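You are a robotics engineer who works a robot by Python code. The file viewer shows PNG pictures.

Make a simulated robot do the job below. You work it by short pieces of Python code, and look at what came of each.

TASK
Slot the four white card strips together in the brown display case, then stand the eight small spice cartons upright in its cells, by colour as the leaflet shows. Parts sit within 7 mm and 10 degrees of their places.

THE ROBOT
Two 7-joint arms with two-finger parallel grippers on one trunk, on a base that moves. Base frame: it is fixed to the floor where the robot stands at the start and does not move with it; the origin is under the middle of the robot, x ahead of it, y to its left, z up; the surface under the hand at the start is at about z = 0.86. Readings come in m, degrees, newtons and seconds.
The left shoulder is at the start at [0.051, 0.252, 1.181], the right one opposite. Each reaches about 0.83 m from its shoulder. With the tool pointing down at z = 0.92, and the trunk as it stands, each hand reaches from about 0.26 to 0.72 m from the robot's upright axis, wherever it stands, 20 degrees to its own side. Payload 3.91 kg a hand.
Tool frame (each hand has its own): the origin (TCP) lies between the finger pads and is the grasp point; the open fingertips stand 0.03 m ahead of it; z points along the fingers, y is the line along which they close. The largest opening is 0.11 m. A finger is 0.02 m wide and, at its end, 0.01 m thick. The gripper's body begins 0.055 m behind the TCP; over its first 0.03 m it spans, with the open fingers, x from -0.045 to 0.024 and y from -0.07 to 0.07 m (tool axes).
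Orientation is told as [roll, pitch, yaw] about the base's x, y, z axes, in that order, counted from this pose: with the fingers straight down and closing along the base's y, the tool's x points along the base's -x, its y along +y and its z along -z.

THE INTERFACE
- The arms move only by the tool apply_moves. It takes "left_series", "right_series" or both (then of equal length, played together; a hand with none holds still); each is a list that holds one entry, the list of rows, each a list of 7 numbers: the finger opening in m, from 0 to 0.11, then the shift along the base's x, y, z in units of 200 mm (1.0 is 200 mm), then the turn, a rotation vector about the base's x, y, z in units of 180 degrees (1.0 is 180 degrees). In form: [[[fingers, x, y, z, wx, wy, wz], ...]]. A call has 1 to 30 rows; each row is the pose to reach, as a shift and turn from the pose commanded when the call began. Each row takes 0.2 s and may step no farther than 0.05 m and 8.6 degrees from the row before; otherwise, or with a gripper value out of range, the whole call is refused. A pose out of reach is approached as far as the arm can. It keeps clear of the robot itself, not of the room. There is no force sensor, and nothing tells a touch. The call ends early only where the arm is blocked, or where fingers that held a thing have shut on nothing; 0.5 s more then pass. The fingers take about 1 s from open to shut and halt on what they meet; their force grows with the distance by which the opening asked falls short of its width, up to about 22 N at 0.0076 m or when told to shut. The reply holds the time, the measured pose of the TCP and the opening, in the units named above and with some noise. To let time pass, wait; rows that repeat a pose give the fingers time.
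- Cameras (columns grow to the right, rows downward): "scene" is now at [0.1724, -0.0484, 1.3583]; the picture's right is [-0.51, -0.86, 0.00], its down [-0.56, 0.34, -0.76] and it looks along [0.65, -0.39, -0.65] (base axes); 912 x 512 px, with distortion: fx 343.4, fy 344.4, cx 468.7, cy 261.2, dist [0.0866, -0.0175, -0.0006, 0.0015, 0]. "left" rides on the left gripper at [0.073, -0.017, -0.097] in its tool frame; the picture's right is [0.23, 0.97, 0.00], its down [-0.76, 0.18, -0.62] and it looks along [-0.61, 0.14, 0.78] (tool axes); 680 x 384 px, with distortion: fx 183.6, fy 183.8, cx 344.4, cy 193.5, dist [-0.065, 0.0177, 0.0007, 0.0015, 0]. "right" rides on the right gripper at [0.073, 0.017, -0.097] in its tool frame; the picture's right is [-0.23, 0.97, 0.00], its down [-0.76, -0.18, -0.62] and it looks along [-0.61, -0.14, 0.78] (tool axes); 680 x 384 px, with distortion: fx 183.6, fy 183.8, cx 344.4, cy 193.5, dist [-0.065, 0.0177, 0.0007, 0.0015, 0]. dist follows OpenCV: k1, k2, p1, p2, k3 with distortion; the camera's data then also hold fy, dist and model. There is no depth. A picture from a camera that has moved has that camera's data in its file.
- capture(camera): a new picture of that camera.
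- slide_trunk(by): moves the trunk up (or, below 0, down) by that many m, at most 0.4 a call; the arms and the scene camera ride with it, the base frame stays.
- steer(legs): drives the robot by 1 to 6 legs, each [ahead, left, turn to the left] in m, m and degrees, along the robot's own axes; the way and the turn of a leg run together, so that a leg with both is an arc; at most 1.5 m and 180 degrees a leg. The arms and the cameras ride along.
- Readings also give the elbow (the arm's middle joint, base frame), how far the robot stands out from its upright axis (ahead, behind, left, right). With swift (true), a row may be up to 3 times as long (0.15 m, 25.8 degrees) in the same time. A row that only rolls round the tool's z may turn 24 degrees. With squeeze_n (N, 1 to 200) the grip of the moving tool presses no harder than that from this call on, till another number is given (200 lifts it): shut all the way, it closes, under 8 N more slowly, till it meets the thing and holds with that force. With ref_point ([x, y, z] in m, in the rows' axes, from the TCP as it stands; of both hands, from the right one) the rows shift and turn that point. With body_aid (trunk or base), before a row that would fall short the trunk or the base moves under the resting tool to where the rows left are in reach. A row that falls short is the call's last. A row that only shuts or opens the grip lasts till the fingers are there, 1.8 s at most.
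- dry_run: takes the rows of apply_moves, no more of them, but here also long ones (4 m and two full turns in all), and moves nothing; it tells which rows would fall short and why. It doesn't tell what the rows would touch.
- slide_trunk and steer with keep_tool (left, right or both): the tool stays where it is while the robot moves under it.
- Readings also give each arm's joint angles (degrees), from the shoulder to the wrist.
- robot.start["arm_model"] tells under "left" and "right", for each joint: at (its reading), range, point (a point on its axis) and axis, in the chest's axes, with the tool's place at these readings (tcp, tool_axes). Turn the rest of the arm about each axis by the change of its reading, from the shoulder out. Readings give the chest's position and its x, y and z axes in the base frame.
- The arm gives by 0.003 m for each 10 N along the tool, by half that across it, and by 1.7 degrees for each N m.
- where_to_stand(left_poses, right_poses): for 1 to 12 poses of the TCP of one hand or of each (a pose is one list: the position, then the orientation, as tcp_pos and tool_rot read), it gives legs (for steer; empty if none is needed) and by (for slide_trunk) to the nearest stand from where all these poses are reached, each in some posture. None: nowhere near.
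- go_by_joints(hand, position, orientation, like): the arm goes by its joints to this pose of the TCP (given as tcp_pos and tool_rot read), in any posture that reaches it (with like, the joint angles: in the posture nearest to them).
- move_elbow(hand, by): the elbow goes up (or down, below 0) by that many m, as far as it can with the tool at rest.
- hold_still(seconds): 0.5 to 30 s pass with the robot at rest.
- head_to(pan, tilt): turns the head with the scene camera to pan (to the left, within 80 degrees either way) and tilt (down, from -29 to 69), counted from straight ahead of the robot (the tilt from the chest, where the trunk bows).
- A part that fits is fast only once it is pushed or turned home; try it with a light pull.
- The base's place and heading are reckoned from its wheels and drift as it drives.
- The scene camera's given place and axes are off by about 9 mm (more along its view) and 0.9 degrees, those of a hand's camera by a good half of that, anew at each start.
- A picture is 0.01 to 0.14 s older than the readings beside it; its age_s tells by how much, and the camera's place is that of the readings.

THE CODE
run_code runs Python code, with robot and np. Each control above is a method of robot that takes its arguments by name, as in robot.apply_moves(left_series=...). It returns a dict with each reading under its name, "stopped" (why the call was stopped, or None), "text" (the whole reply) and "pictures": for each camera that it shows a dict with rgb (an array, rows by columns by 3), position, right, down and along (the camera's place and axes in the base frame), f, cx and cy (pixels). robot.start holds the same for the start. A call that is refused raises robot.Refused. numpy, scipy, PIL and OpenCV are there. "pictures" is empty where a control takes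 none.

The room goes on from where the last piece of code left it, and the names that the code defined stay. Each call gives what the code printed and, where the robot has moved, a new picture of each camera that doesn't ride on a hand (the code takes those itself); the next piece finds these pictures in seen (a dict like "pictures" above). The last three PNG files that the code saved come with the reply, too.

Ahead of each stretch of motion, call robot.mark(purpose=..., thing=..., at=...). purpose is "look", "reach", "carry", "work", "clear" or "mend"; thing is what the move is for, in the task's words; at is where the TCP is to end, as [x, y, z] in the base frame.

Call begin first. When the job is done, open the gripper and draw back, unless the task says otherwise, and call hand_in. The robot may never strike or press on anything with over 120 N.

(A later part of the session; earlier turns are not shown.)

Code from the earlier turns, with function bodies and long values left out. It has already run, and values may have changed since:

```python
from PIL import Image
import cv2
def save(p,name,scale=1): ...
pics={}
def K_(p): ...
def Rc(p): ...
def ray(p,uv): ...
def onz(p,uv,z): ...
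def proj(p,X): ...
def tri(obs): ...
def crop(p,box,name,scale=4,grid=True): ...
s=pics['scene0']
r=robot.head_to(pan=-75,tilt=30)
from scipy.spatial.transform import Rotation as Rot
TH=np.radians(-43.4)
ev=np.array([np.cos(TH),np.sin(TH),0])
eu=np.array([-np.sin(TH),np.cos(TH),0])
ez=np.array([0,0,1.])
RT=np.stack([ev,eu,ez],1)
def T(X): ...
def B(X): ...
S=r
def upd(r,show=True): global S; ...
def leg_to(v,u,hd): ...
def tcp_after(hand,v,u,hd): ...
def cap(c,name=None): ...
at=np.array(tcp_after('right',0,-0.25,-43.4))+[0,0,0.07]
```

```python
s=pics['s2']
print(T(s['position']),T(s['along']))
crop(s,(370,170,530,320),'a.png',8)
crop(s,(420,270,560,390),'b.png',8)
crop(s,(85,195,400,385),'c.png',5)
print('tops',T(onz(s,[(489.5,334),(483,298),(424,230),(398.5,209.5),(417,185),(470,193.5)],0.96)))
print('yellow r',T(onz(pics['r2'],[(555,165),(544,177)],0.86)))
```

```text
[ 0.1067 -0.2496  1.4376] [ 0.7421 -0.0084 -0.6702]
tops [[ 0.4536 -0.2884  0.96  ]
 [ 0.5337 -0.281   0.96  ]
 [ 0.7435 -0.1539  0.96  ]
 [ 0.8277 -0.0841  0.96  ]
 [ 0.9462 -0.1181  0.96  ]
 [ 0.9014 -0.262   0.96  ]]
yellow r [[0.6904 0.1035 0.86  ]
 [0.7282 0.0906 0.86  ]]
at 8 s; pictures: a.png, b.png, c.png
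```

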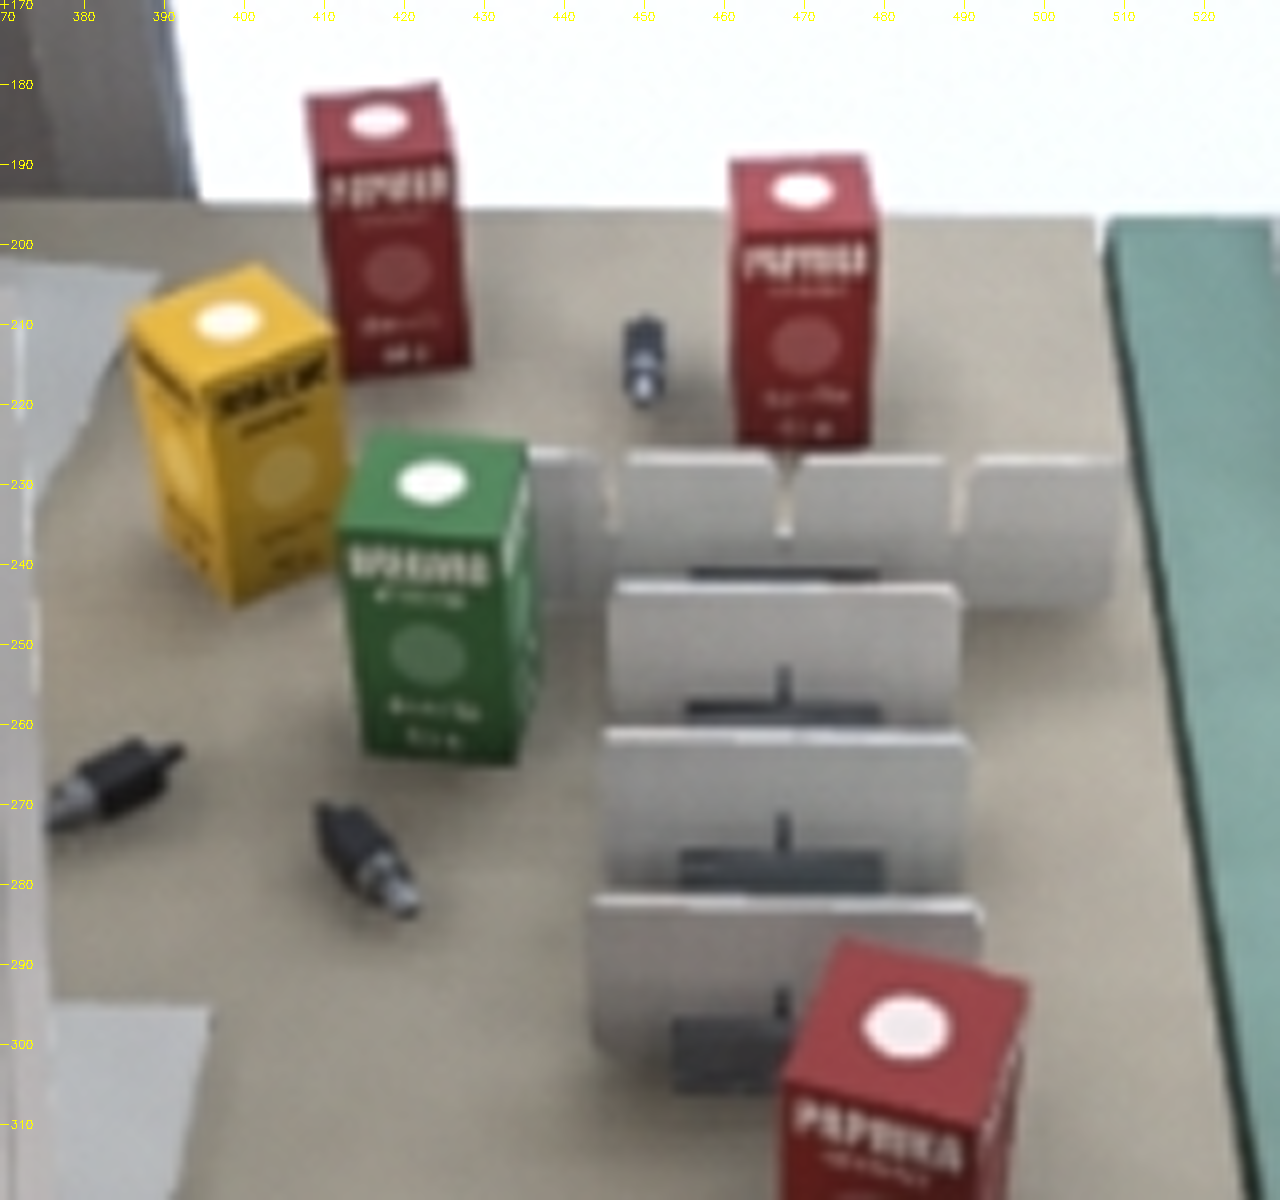

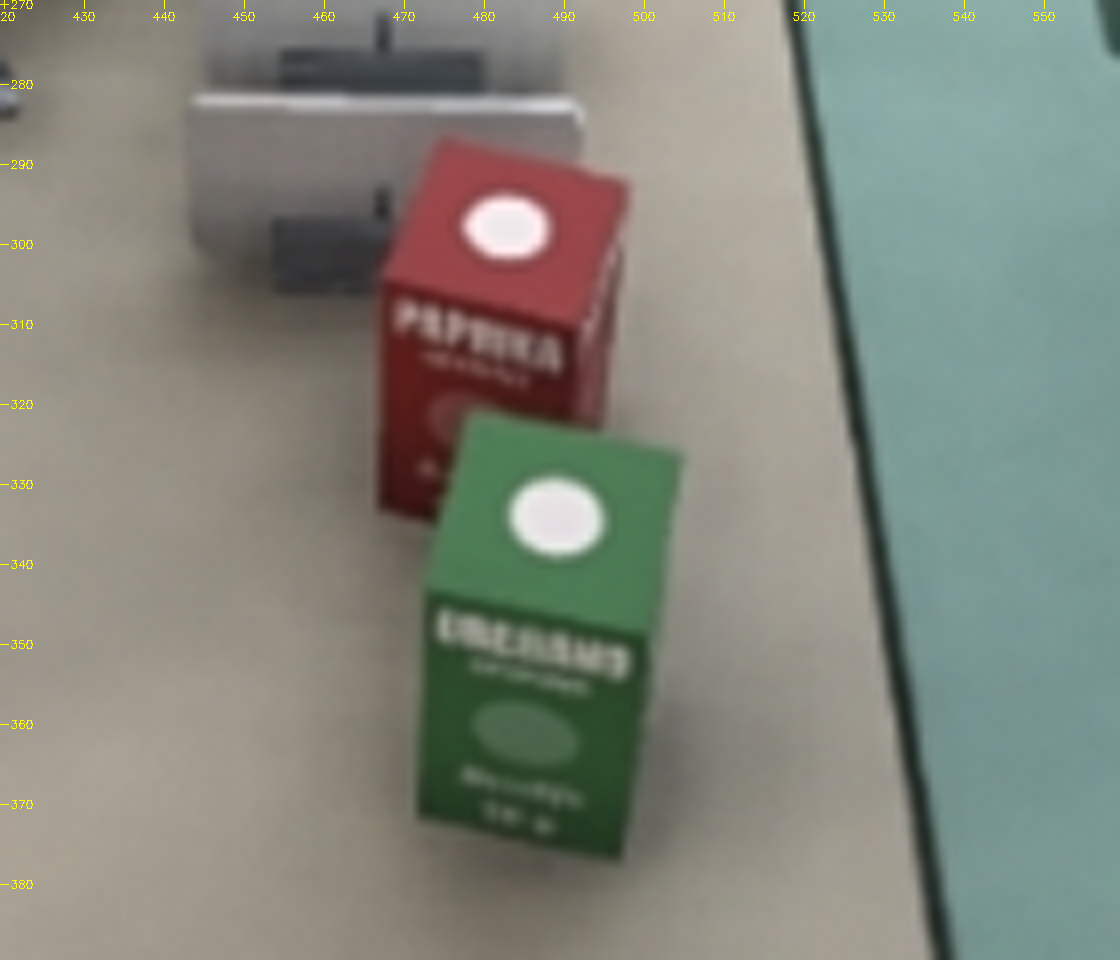

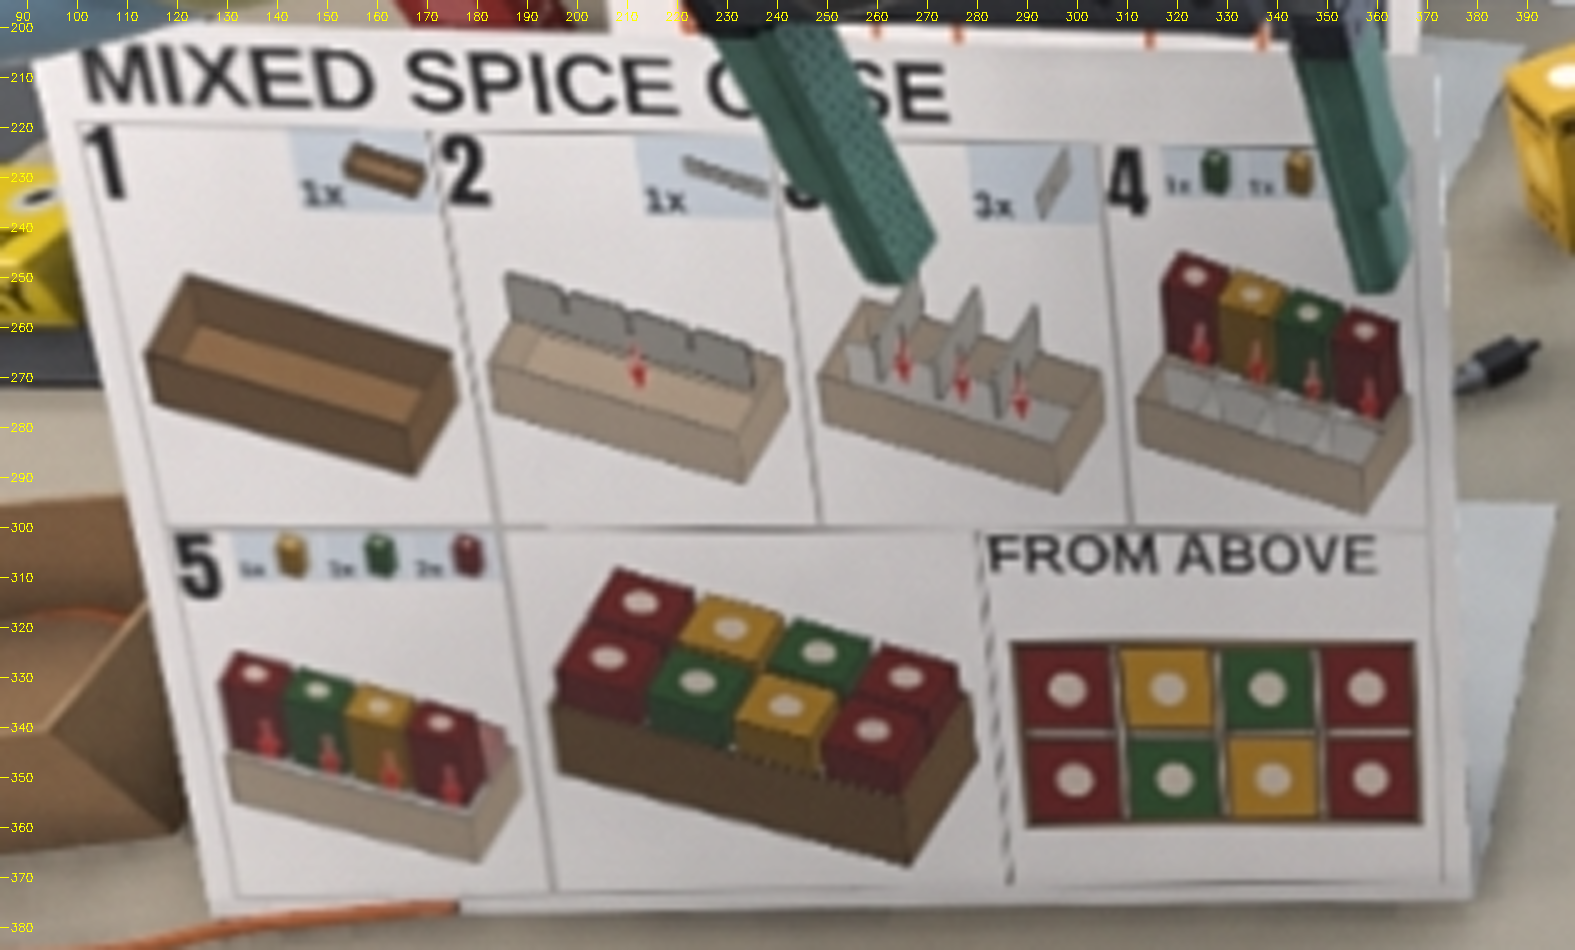

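```python
R0=np.diag([-1.,1,-1])
def toolR(rot): return Rot.from_euler('xyz',rot,degrees=True).as_matrix()@R0
def rot_of(R): return Rot.from_matrix(R@R0.T).as_euler('xyz',degrees=True)
def draw(p,box,name,segs=(),pts=(),scale=6,col=(255,0,255),ret=False,gain=1.0):
    x0,y0,x1,y1=box
    a=p['rgb'][y0:y1,x0:x1]
    if gain!=1: a=np.clip(a*gain,0,255).astype(np.uint8)
    a=cv2.resize(a,None,fx=scale,fy=scale,interpolation=cv2.INTER_CUBIC).copy()
    f=lambda uv:np.round((uv-[x0,y0]+.5)*scale*16-8).astype(np.int32)
    for A_,B_ in segs:
        X=np.linspace(A_,B_,16)
        c=(X-p['position'])@Rc(p); ok=(c[:,2]>0.01)&(np.hypot(c[:,0],c[:,1])<2.3*c[:,2])
        if ok.sum()>1: cv2.polylines(a,[f(proj(p,X[ok]))],False,col,1,cv2.LINE_AA,4)
    for X in pts:
        cv2.circle(a,tuple(int(k) for k in f(proj(p,X)[0])),48,(0,255,255),1,cv2.LINE_AA,4)
    st=10 if scale>=5 else 20
    for x in range((x0+st-1)//st*st,x1,st):
        X=int((x-x0+.5)*scale);cv2.line(a,(X,0),(X,8),(255,255,0),1);cv2.putText(a,str(x),(X-12,20),0,0.38,(255,255,0),1)
    for y in range((y0+st-1)//st*st,y1,st):
        Y=int((y-y0+.5)*scale);cv2.line(a,(0,Y),(8,Y),(255,255,0),1);cv2.putText(a,str(y),(10,Y+4),0,0.38,(255,255,0),1)
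    if ret: return a
    Image.fromarray(a).save(name)
def boxsegs(c,R,h):
    P={(i,j,k):np.array(c)+R@(np.array(h)*[i,j,k]) for i in(-1,1) for j in(-1,1) for k in(-1,1)}
    return [(P[a],P[b]) for a in P for b in P if a<b and sum(x!=y for x,y in zip(a,b))==1]
def fingersegs(St,h):
    R=toolR(St[h+'_tool_rot']);t=np.array(St[h+'_tcp_pos']);w=St[h+'_width']
    sg=[]
    for s_ in(-1,1): sg+=boxsegs(t+R@[0,s_*(w/2+.005),-0.005],R,[.01,.005,.035])
    return sg
a=draw(pics['l2'],(180,120,500,260),'',fingersegs(S,'left'),scale=5,ret=True,gain=1.4)
b=draw(pics['r2'],(200,120,520,260),'',fingersegs(S,'right'),scale=5,ret=True,gain=1.4)
save(np.vstack([a,b]),'a.png')
a=draw(pics['s2'],(210,170,390,270),'',fingersegs(S,'left'),scale=7,ret=True)
b=draw(pics['s2'],(545,190,725,290),'',fingersegs(S,'right'),scale=7,ret=True)
save(np.vstack([a,b]),'b.png')
draw(pics['scene0'],(185,250,375,350),'c.png',scale=8,gain=1.5)
```

```text
at 8 s; pictures: a.png, b.png, c.png
```

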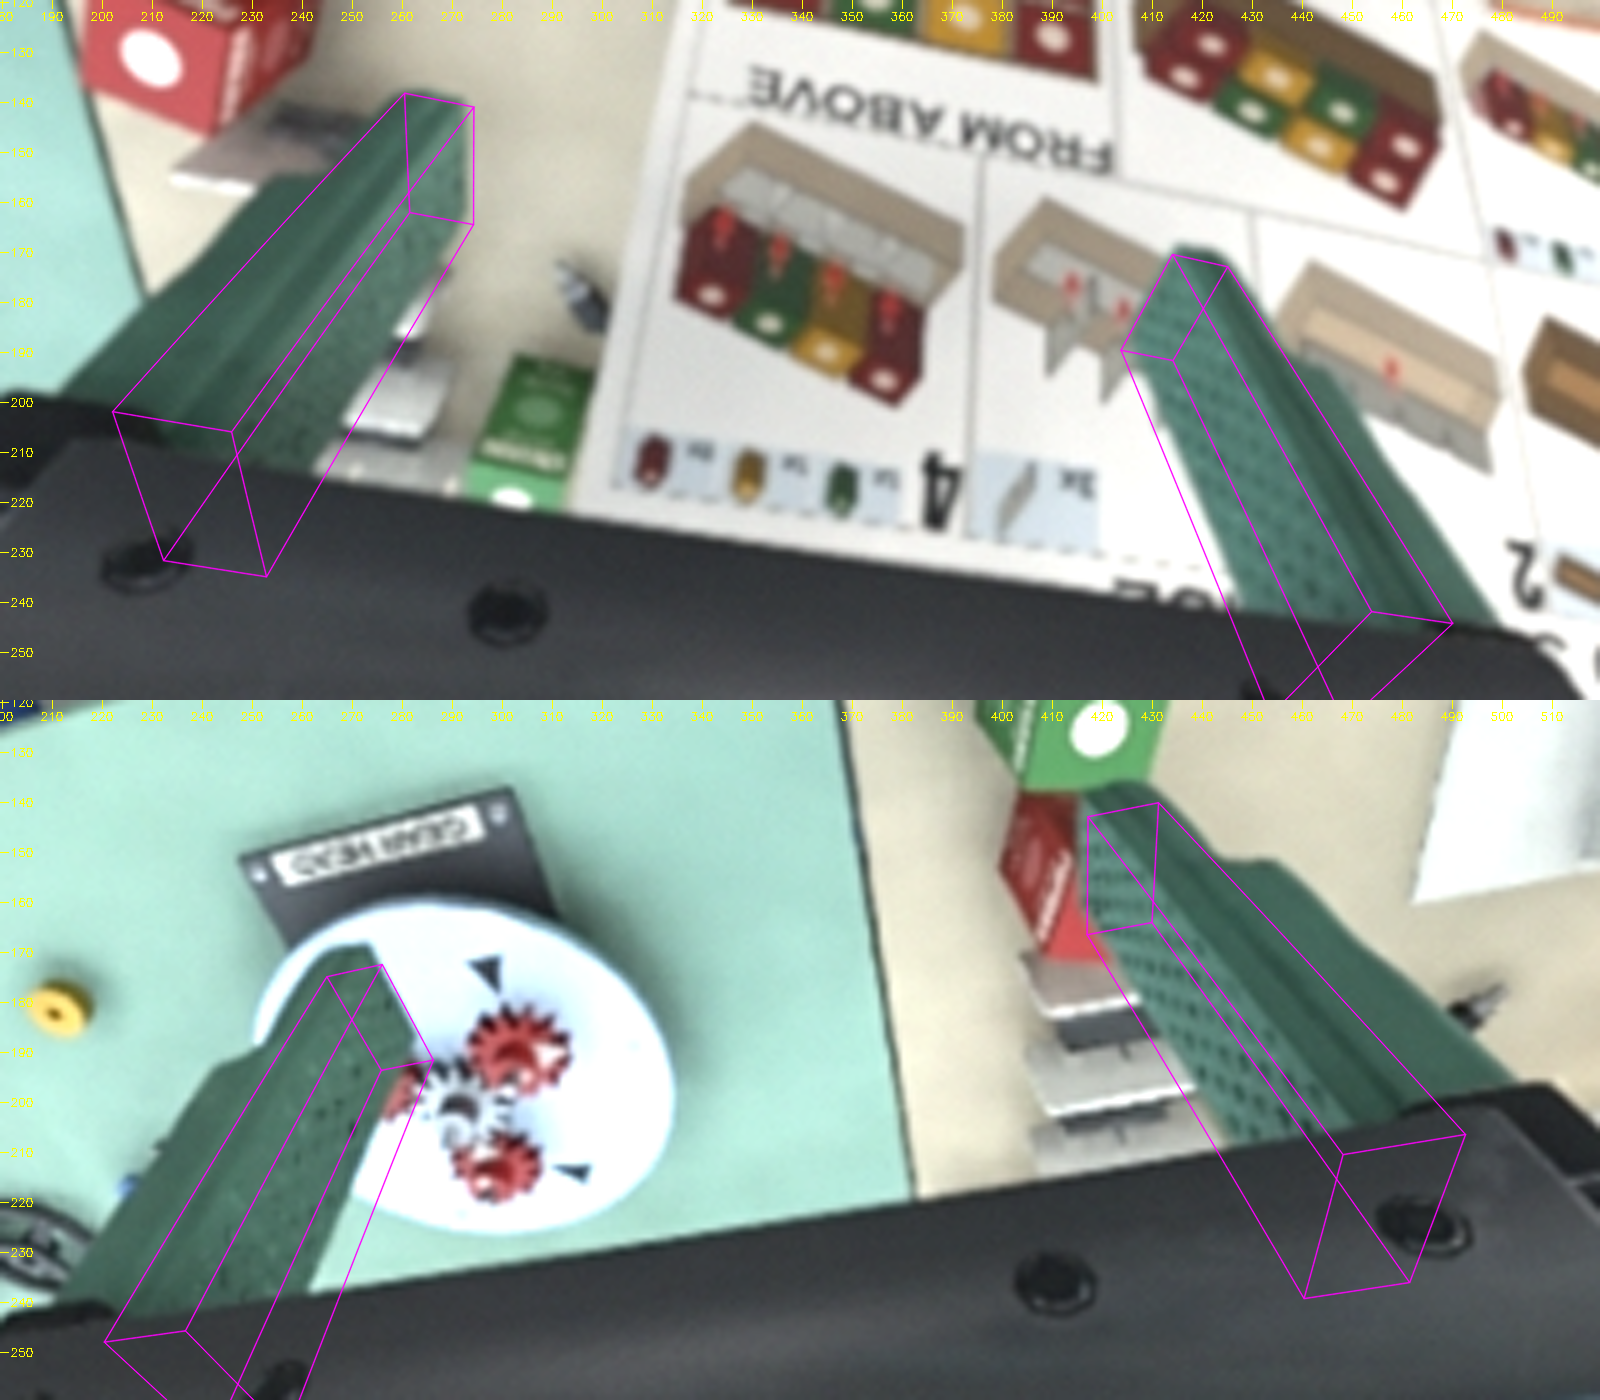

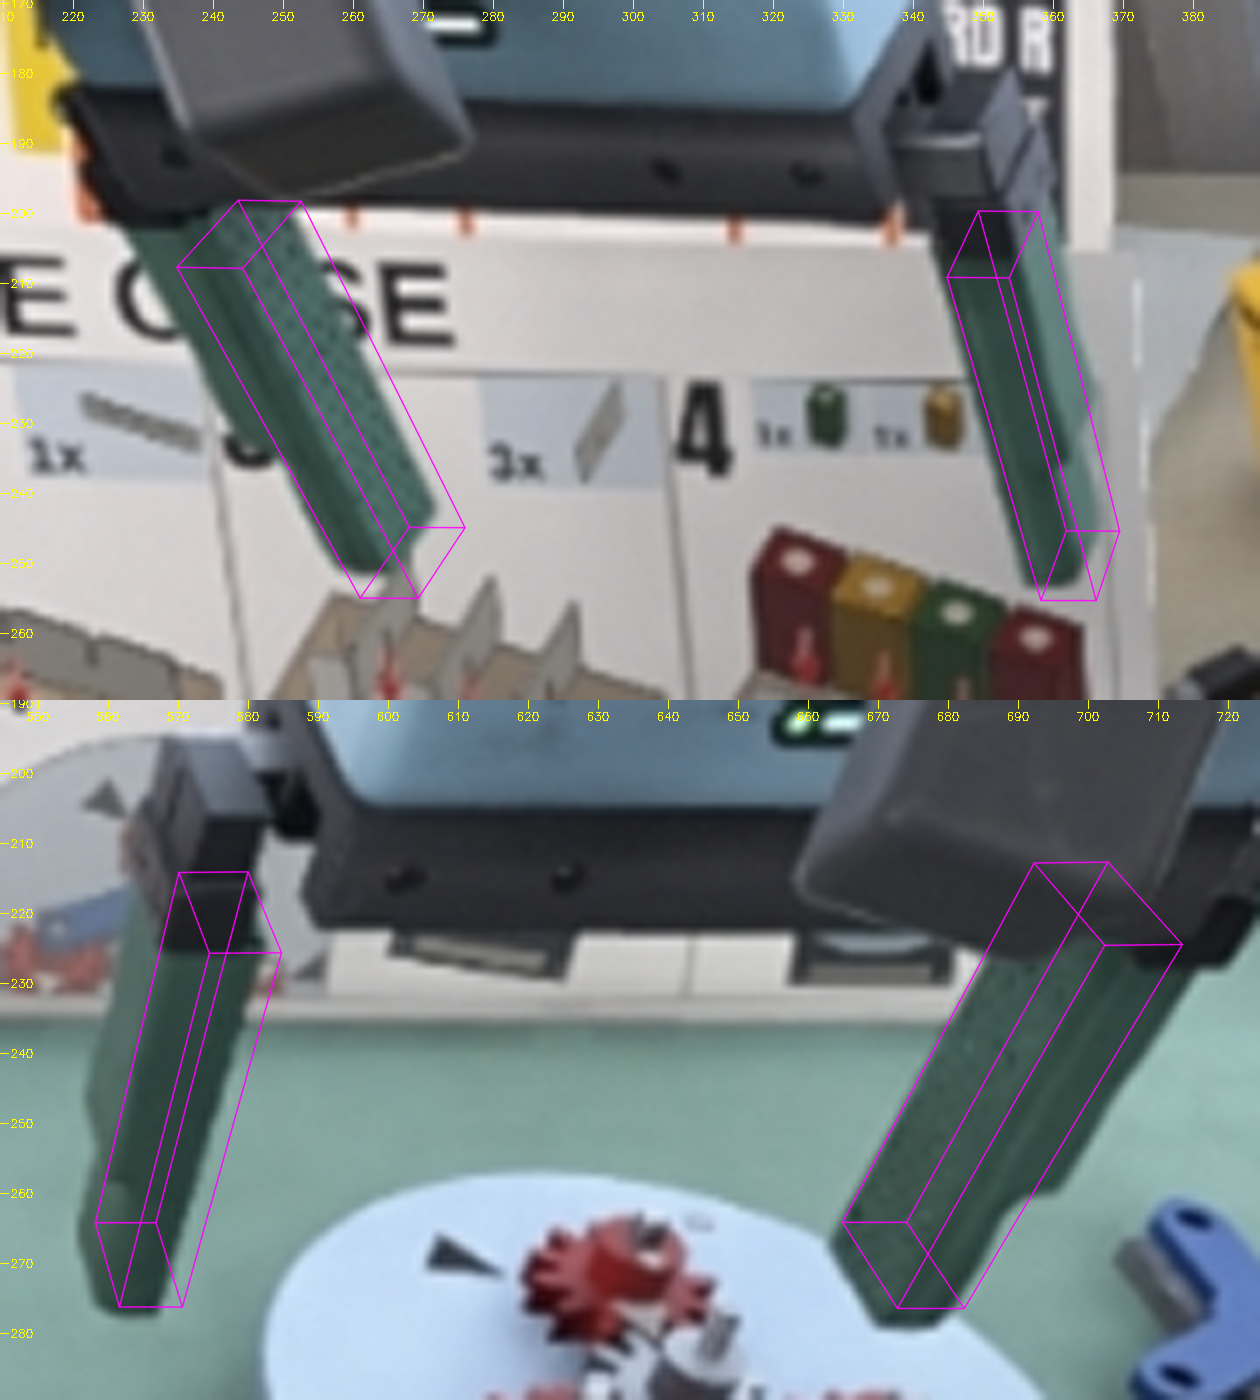

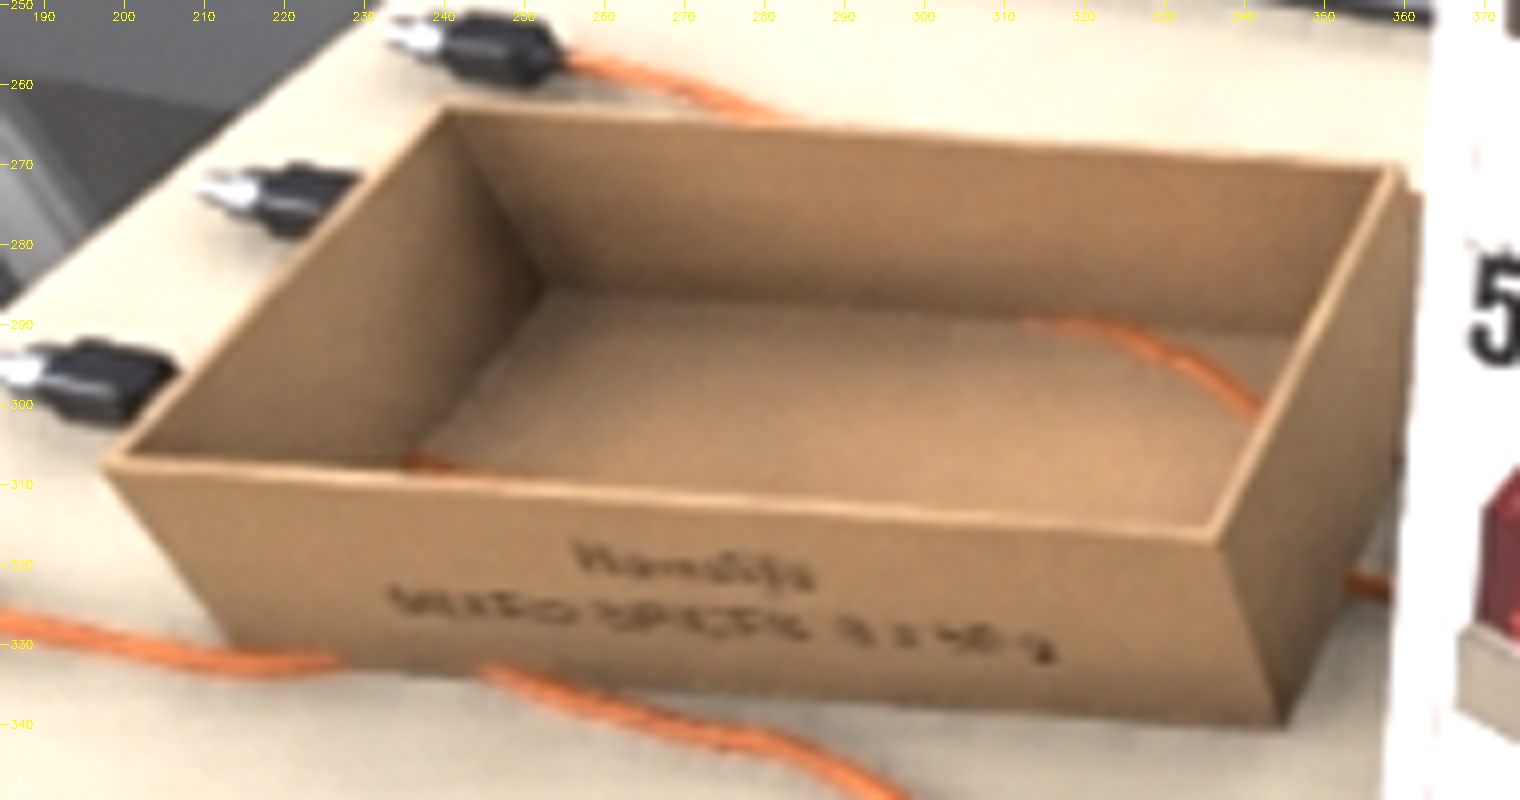

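```python
s,l,r_=pics['s2'],pics['l2'],pics['r2']
BR,e=tri([(s,(379,374)),(l,(325.5,80.5)),(r_,(502,80))]);print(T(BR),e)
TR,e=tri([(s,(372,205)),(r_,(599,222))]);print(T(TR),e)
TL,e=tri([(s,(91,207)),(l,(548,269))]);print(T(TL),e)
BL,e=tri([(s,(127,377)),(l,(508,127))]);print(T(BL),e)
for k in ['scene0','left0','right0','s1']:
    pics[k]['S']={kk:v for kk,v in robot.start.items() if kk not in('pictures','text','arm_model')}; pics[k]['stand']=0
for k in ['s2','l2','r2']: pics[k]['stand']=1
for k in pics: pics[k]['cam']={'s':'scene','l':'left','r':'right'}[k[0]]
def rect(p,O,e1,e2,w,h,res=0.001):
    ii,jj=np.meshgrid(np.arange(w),np.arange(h))
    X=O+ii[...,None]*res*e1+jj[...,None]*res*e2
    c=(X.reshape(-1,3)-p['position'])@Rc(p)
    uv=proj(p,X.reshape(-1,3)); uv[(c[:,2]<0.01)|(np.hypot(c[:,0],c[:,1])>2.4*c[:,2])]=-10
    uv=uv.reshape(h,w,2).astype(np.float32)
    return cv2.remap(p['rgb'],uv[...,0],uv[...,1],cv2.INTER_CUBIC)
e1=-eu; e2=(BR-TR)+(BL-TL); e2-=e1*(e2@e1); e2/=np.linalg.norm(e2); print(T(e2))
LO=BR-e1*0.44-e2*0.29
rs={k:rect(pics[k],LO,e1,e2,460,310) for k in pics}
ks=list(rs); ims=[rs[k] for k in ks]+[rs[ks[0]]*0]*2
print(ks)
save(np.vstack([np.hstack(ims[i:i+3]) for i in (0,3,6)]),'a.png')
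```

```text
[ 0.4366 -0.0967  0.8624] [0.006691887049895961, 0.003112370029713508, 0.004684322670149446]
[ 0.5915 -0.0957  1.1204] [0.004018668203289875, 0.004018668203290046]
[0.5804 0.3175 1.1251] [0.00020981973833186383, 0.00020981973833196155]
[0.4245 0.292  0.9025] [0.005711452371060401, 0.005711452371060295]
[-0.543  -0.     -0.8397]
['scene0', 'left0', 'right0', 's1', 's2', 'l2', 'r2']
at 8 s; pictures: a.png
```

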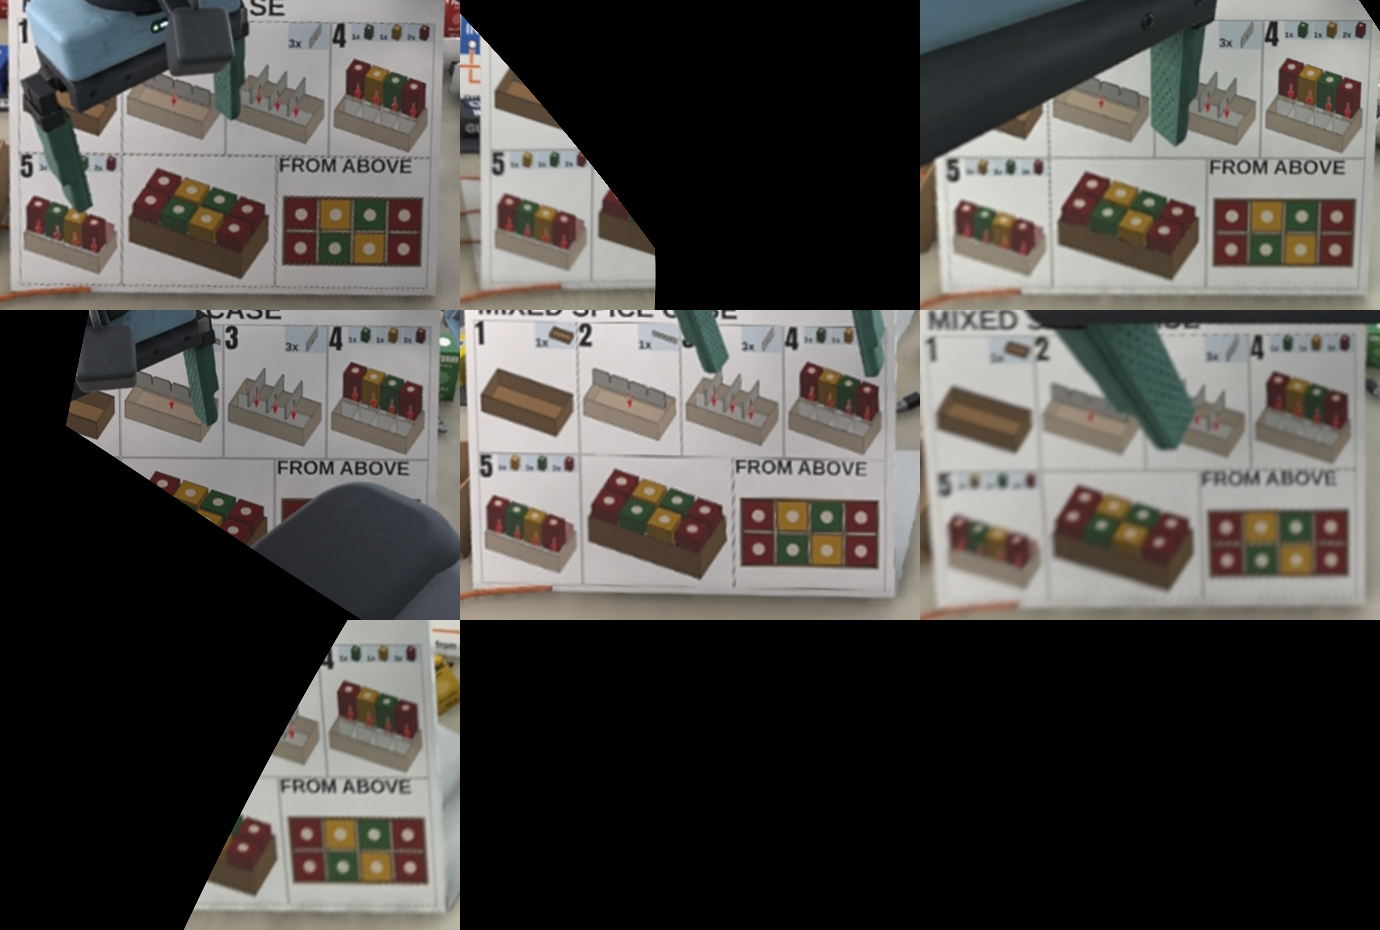

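```python
from scipy.optimize import least_squares
CAMS=['scene','left','right']
CAL={c:np.zeros(6) for c in CAMS}     # dt (cam axes), dr
ST={0:np.zeros(3),1:np.zeros(3)}      # stand -> world (world = stand 1)
STO={0:np.array([0,0,0.]),1:B([0,-0.25,0])}
PL=np.array([0.436,0.0,np.radians(30)])  # v at (u=-0.095,z=0.86), yaw, lean
def Rz(a): c,s=np.cos(a),np.sin(a); return np.array([[c,-s,0],[s,c,0],[0,0,1.]])
def s2w(X,k,st=None):
    d=(st or ST)[k]; return (np.array(X)-STO[k])@Rz(d[2]).T+STO[k]+[d[0],d[1],0]
def w2s(X,k,st=None):
    d=(st or ST)[k]; return (np.array(X)-STO[k]-[d[0],d[1],0])@Rz(d[2])+STO[k]
def cam(p,world=False,cal=None,st=None):
    if isinstance(p,str): p=pics[p]
    if 'Rn' not in p:
        U,_,Vt=np.linalg.svd(Rc(p)); p['Rn']=U@Vt
    c=(cal or CAL)[p['cam']]; R=p['Rn']@cv2.Rodrigues(np.array(c[3:]))[0]; o=p['position']+p['Rn']@c[:3]
    if world:
        o=s2w(o,p['stand'],st); R=Rz((st or ST)[p['stand']][2])@R
    q=dict(p); q.update(position=o,right=R[:,0],down=R[:,1],along=R[:,2]); return q
def proj(p,X):
    c=(np.array(X,float).reshape(-1,3)-p['position'])@Rc(p)
    x=c[:,0]/c[:,2];y=c[:,1]/c[:,2];k1,k2,p1,p2,k3=p['dist'];r2=x*x+y*y;g=1+k1*r2+k2*r2*r2
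    return np.stack([p['f']*(x*g+2*p1*x*y+p2*(r2+2*x*x))+p['cx'],p['fy']*(y*g+p1*(r2+2*y*y)+2*p2*x*y)+p['cy']],1)
def plane(pl):
    R=Rz(pl[1]); O=B([pl[0],-0.095,0.86]); e1=-R@eu; e2=-(R@ev*np.sin(pl[2])+ez*np.cos(pl[2]))
    return O-e1*0.44-e2*0.31,e1,e2
def onplane(q,uv,O,n):
    d=ray(q,uv);return q['position']+d*(((O-q['position'])@n)/(d@n))[:,None]
def subpix(m):
    _,v,_,(x,y)=cv2.minMaxLoc(m)
    if not(0<x<m.shape[1]-1 and 0<y<m.shape[0]-1): return None
    g=np.array([m[y,x+1]-m[y,x-1],m[y+1,x]-m[y-1,x]])/2
    H=np.array([[m[y,x+1]+m[y,x-1]-2*v,(m[y+1,x+1]+m[y-1,x-1]-m[y+1,x-1]-m[y-1,x+1])/4],[0,m[y+1,x]+m[y-1,x]-2*v]]);H[1,0]=H[0,1]
    e=np.linalg.eigvalsh(-H)
    if e[0]<0.18*e[1]: return None
    return np.array([x,y])-np.linalg.solve(H,g),v
LM={}
def match_leaf(k,srch=14,thr=0.88):
    O,e1,e2=plane(PL); ref=cam('s2',True); q=cam(k,True)
    A=cv2.GaussianBlur(rect(ref,O,e1,e2,460,330).astype(np.float32),(0,0),1.8 if pics[k]['cam']!='scene' else 1.2)
    Bm=cv2.GaussianBlur(rect(q,O-e1*.04-e2*.04,e1,e2,540,410).astype(np.float32),(0,0),1.0)
    out=[];hw=16
    for y in range(28,296,18):
        for x in range(32,428,18):
            uv0=proj(ref,O+x*.001*e1+y*.001*e2)[0]
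            if uv0[1]<264 and (212<uv0[0]<282 or uv0[0]>333): continue
            t=A[y-hw:y+hw+1,x-hw:x+hw+1]
            if t.std(axis=(0,1)).mean()<10: continue
            w=Bm[y+40-hw-srch:y+40+hw+srch+1,x+40-hw-srch:x+40+hw+srch+1]
            z=subpix(cv2.matchTemplate(w,t,cv2.TM_CCOEFF_NORMED))
            if z is None or z[1]<thr: continue
            d=z[0]-srch
            uv=proj(q,O+(x+d[0])*.001*e1+(y+d[1])*.001*e2)[0]
            out.append([*uv0,*uv,x,y,*d])
    out=np.array(out).reshape(-1,8)
    if len(out)>=8:
        H,m=cv2.findHomography(out[:,4:6],out[:,4:6]+out[:,6:8],cv2.RANSAC,1.0); out=out[m.ravel()>0]
    if len(out)<8: out=out[:0]
    LM[k]=out; return len(out)
for k in pics:
    if k!='s2': print(k,match_leaf(k),LM[k][:,6:].mean(0))
def dot(k,uv,rad=9):
    a=pics[k]['rgb'].astype(float).min(2); x,y=int(round(uv[0])),int(round(uv[1]))
    w=a[y-rad:y+rad+1,x-rad:x+rad+1]; hi=a[y-1:y+2,x-1:x+2].max(); lo=np.percentile(w,25)
    W=cv2.resize(w,None,fx=8,fy=8,interpolation=cv2.INTER_CUBIC)
    n,lab=cv2.connectedComponents((W>lo+(hi-lo)*0.62).astype(np.uint8)); yy,xx=np.nonzero(lab==lab[rad*8+4,rad*8+4])
    return np.array([(xx.mean()+.5)/8-.5+x-rad,(yy.mean()+.5)/8-.5+y-rad])
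WP={'G1':[('s2',dot('s2',(489,334))),('l2',dot('l2',(193,79),12)),('r2',dot('r2',(420,125)))],
    'R1':[('s2',dot('s2',(483,298))),('l2',dot('l2',(210,131),10))]}
print(WP)
a=draw(pics['l2'],(180,210,510,290),'',scale=5,ret=True,gain=2.5)
b=draw(pics['r2'],(180,205,510,285),'',scale=5,ret=True,gain=2.5)
save(np.vstack([a,b]),'a.png')
a=draw(pics['s2'],(215,165,365,215),'',scale=10,ret=True,gain=2.5)
b=draw(pics['s2'],(570,185,720,235),'',scale=10,ret=True,gain=2.5)
c=draw(pics['scene0'],(380,205,530,265),'',scale=10,ret=True,gain=2.5)
save(np.vstack([a,b,c]),'b.png')
```

```text
scene0 158 [0.0056 8.8233]
left0 35 [6.0486 8.4119]
right0 134 [9.8489 9.6708]
s1 79 [-1.041   0.8498]
l2 121 [5.5351 9.8265]
r2 73 [9.3247 7.1764]
{'G1': [('s2', array([489.0671, 334.1694])), ('l2', array([193.2286,  79.6229])), ('r2', array([419.4645, 125.2106]))], 'R1': [('s2', array([482.8998, 297.9366])), ('l2', array([209.7331, 131.2233]))]}
at 8 s; pictures: a.png, b.png
```

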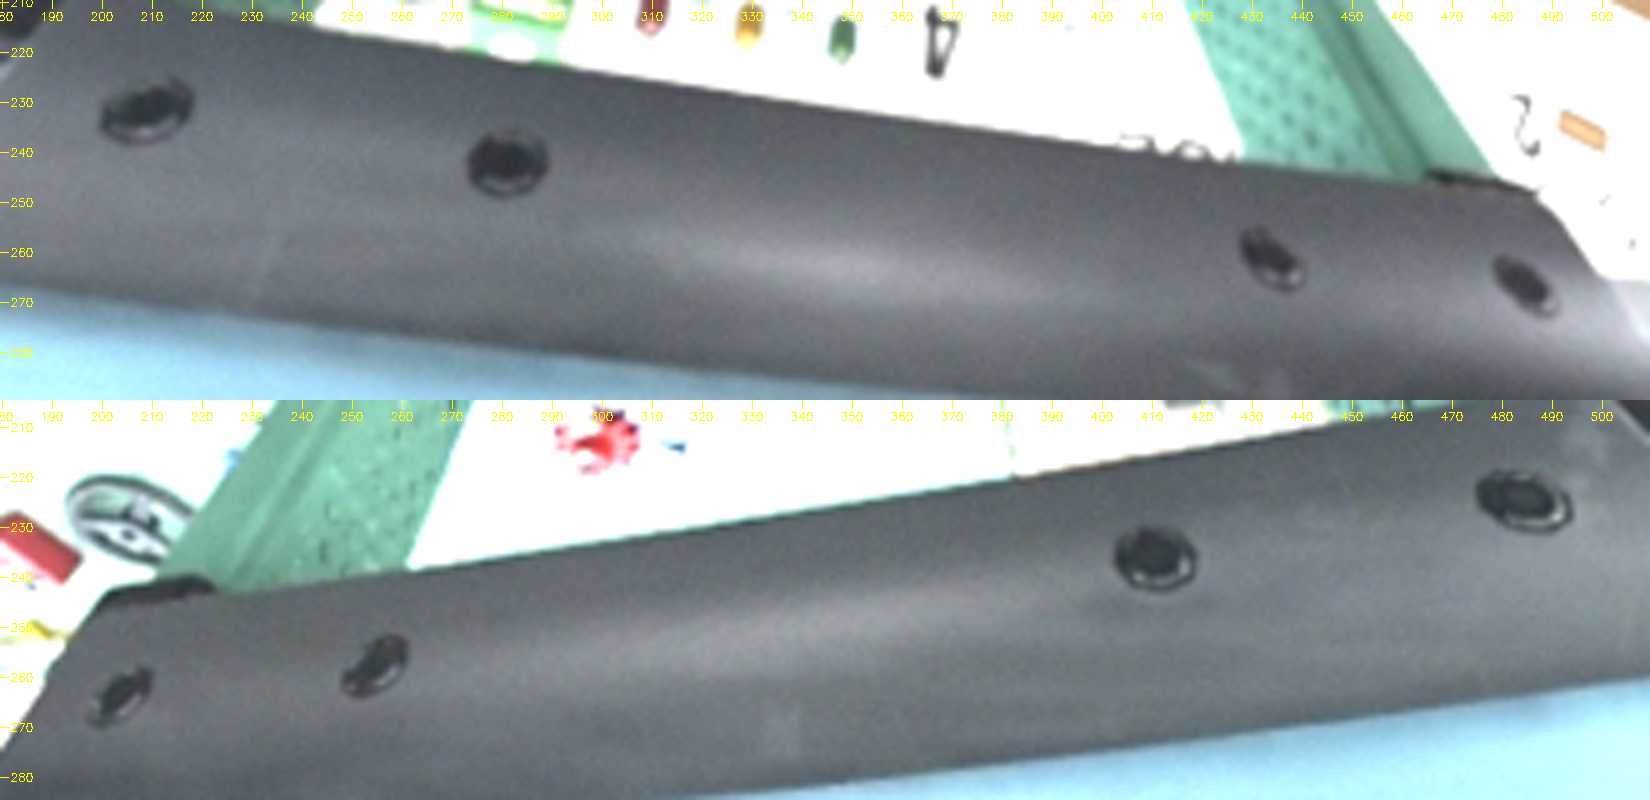

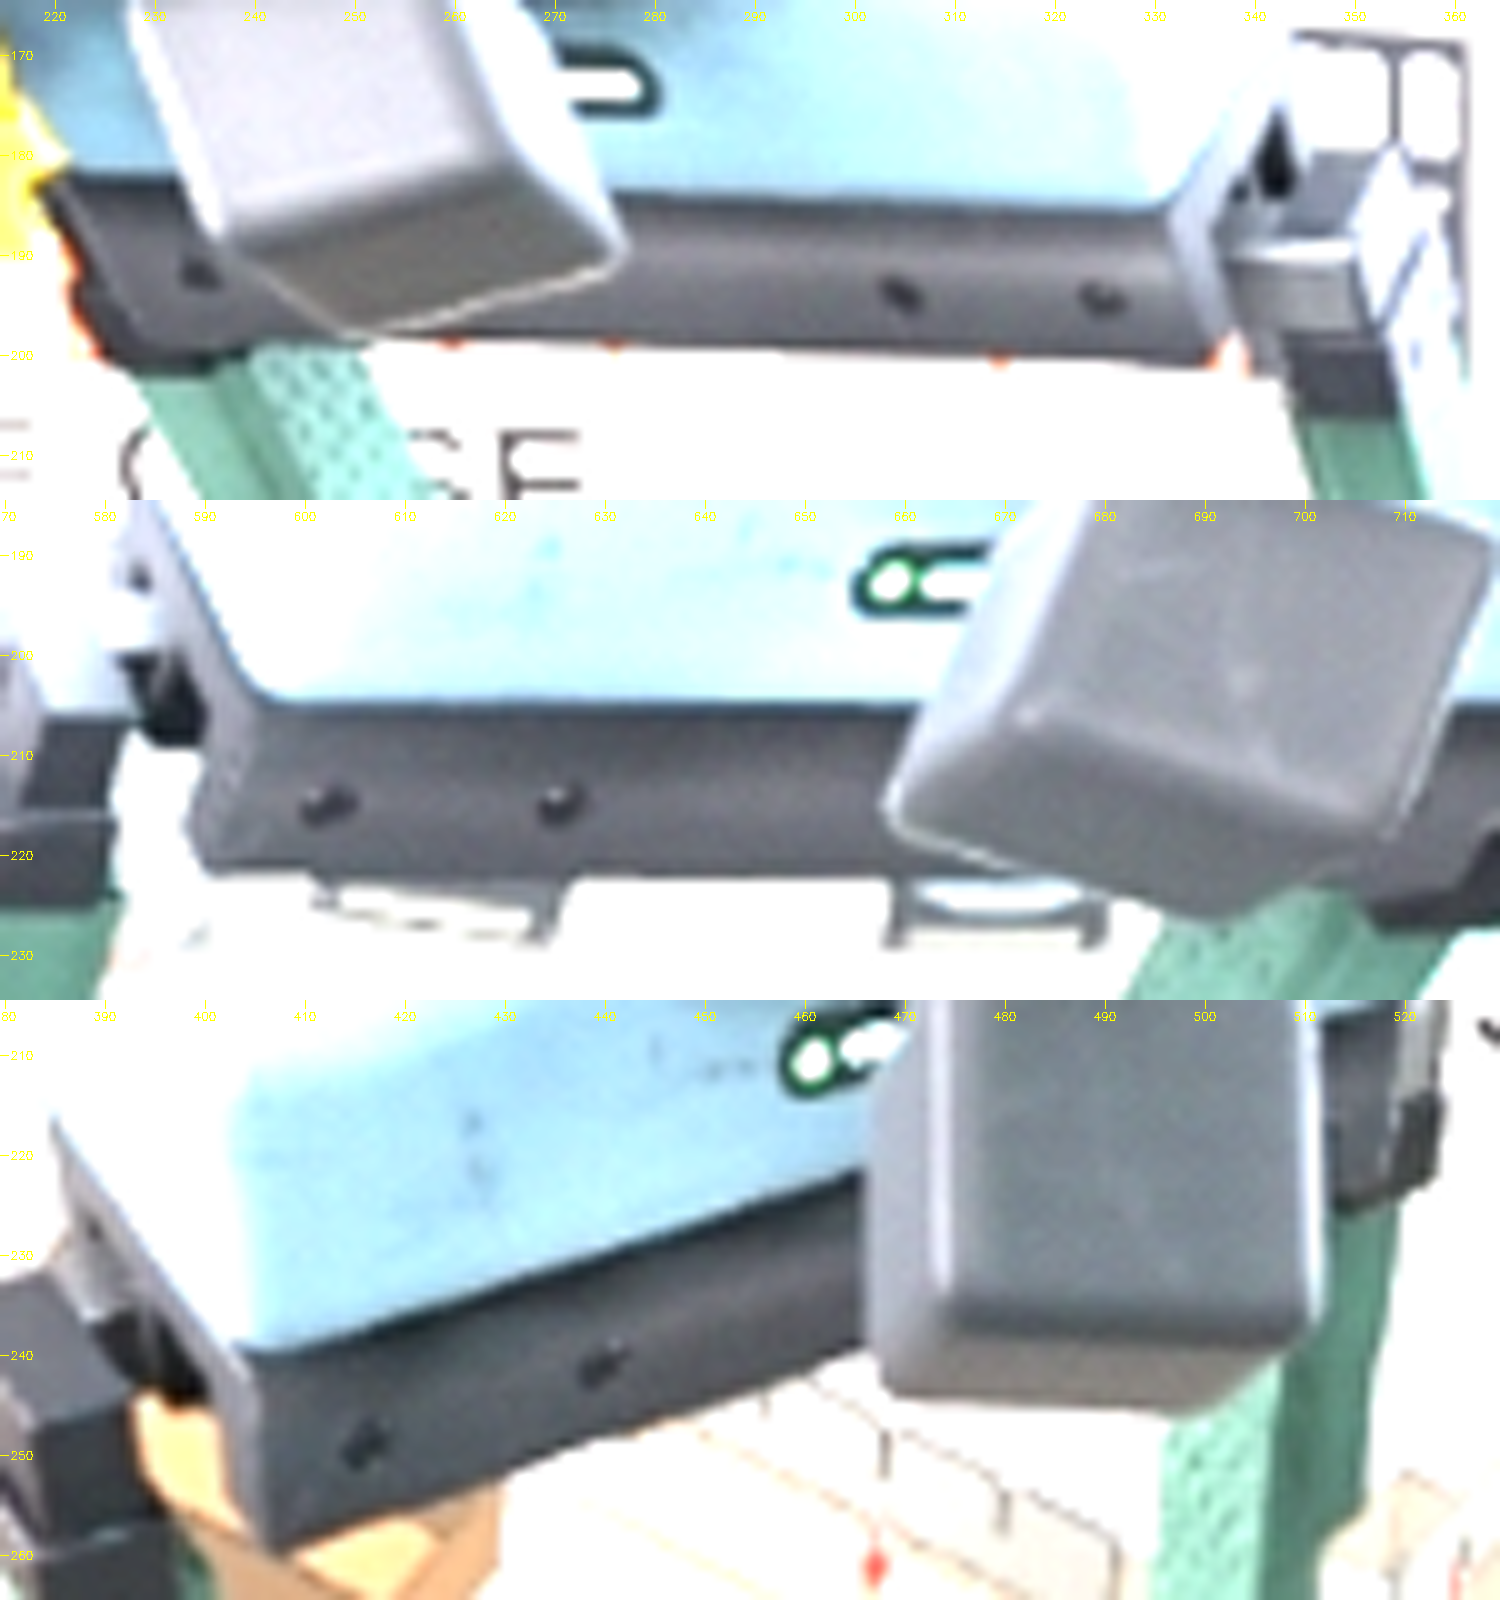

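```python
def relcam(p):
    h=p['cam'];R=toolR(p['S'][h+'_tool_rot']);return (p['position']-p['S'][h+'_tcp_pos'])@R, Rot.from_matrix(R.T@Rc(p)).as_rotvec(degrees=True)
for k in ['left0','l2','right0','r2']: print(k,*relcam(pics[k]))
# tool marks: (picture, hand, kind, sign, uv, sigma)
TM=[('l2','left','s2',-1,(208.7,231.6),.5),('l2','left','s1',-1,(281,242.1),.5),('l2','left','s1',1,(434.1,261.3),.5),('l2','left','s2',1,(484.8,266.8),.5),
('r2','right','s2',-1,(203.4,263.9),.5),('r2','right','s1',-1,(254.6,257.8),.5),('r2','right','s1',1,(410.7,236.2),.5),('r2','right','s2',1,(484.3,224.8),.5),
('s2','left','s2',1,(234.3,191.7),1),('s2','left','s1',-1,(304.6,193.8),1),('s2','left','s2',-1,(324.8,194.3),1),('s2','right','s2',1,(602.2,215),1),('s2','right','s1',1,(625.7,215),1),
('scene0','right','s2',1,(416,249),1),('scene0','right','s1',1,(439.6,241),1),
('l2','left','t',-1,(266.5,139.3),.7),('l2','left','t',1,(419,169.5),.7),('r2','right','t',-1,(269.5,168.8),.7),('r2','right','t',1,(422.7,136.3),.7),
('s2','left','t',1,(262.5,251.3),1.2),('s2','left','t',-1,(360,253),1.2),('s2','right','t',1,(563.3,277.3),1.2),('s2','right','t',-1,(674.7,279.2),1.2),
('l2','left','led',1,dot('l2',(402,347),12),.7),('r2','right','led',1,dot('r2',(350,340),12),.7),('s2','right','led',1,(658.3,192.5),1),('scene0','right','led',1,(460.7,210.3),1)]
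for c in ['left','right','left','right']:
    r=robot.capture(camera=c);p=r['pictures'][c];print(p['position'],p['along'],list(r.keys()))
```

```text
left0 [ 0.0718 -0.0181 -0.0961] [-32.5309 -25.8391  73.61  ]
l2 [ 0.0722 -0.0173 -0.0969] [-32.4912 -25.7144  73.7822]
right0 [ 0.0731  0.0174 -0.0963] [-27.3699 -34.5063  98.7625]
r2 [ 0.0731  0.0163 -0.0948] [-27.3336 -34.5299  98.7089]
[ 0.2271 -0.3152  1.2719] [ 0.536  -0.3196 -0.7814] ['stopped', 'text', 'taken', 'pictures']
[-0.046  -0.5145  1.2884] [ 0.3357 -0.5249 -0.7822] ['stopped', 'text', 'taken', 'pictures']
[ 0.2271 -0.3152  1.2719] [ 0.536  -0.3196 -0.7814] ['stopped', 'text', 'taken', 'pictures']
[-0.046  -0.5145  1.2884] [ 0.3357 -0.5249 -0.7822] ['stopped', 'text', 'taken', 'pictures']
at 8 s; pictures: none, as the robot has not moved
```

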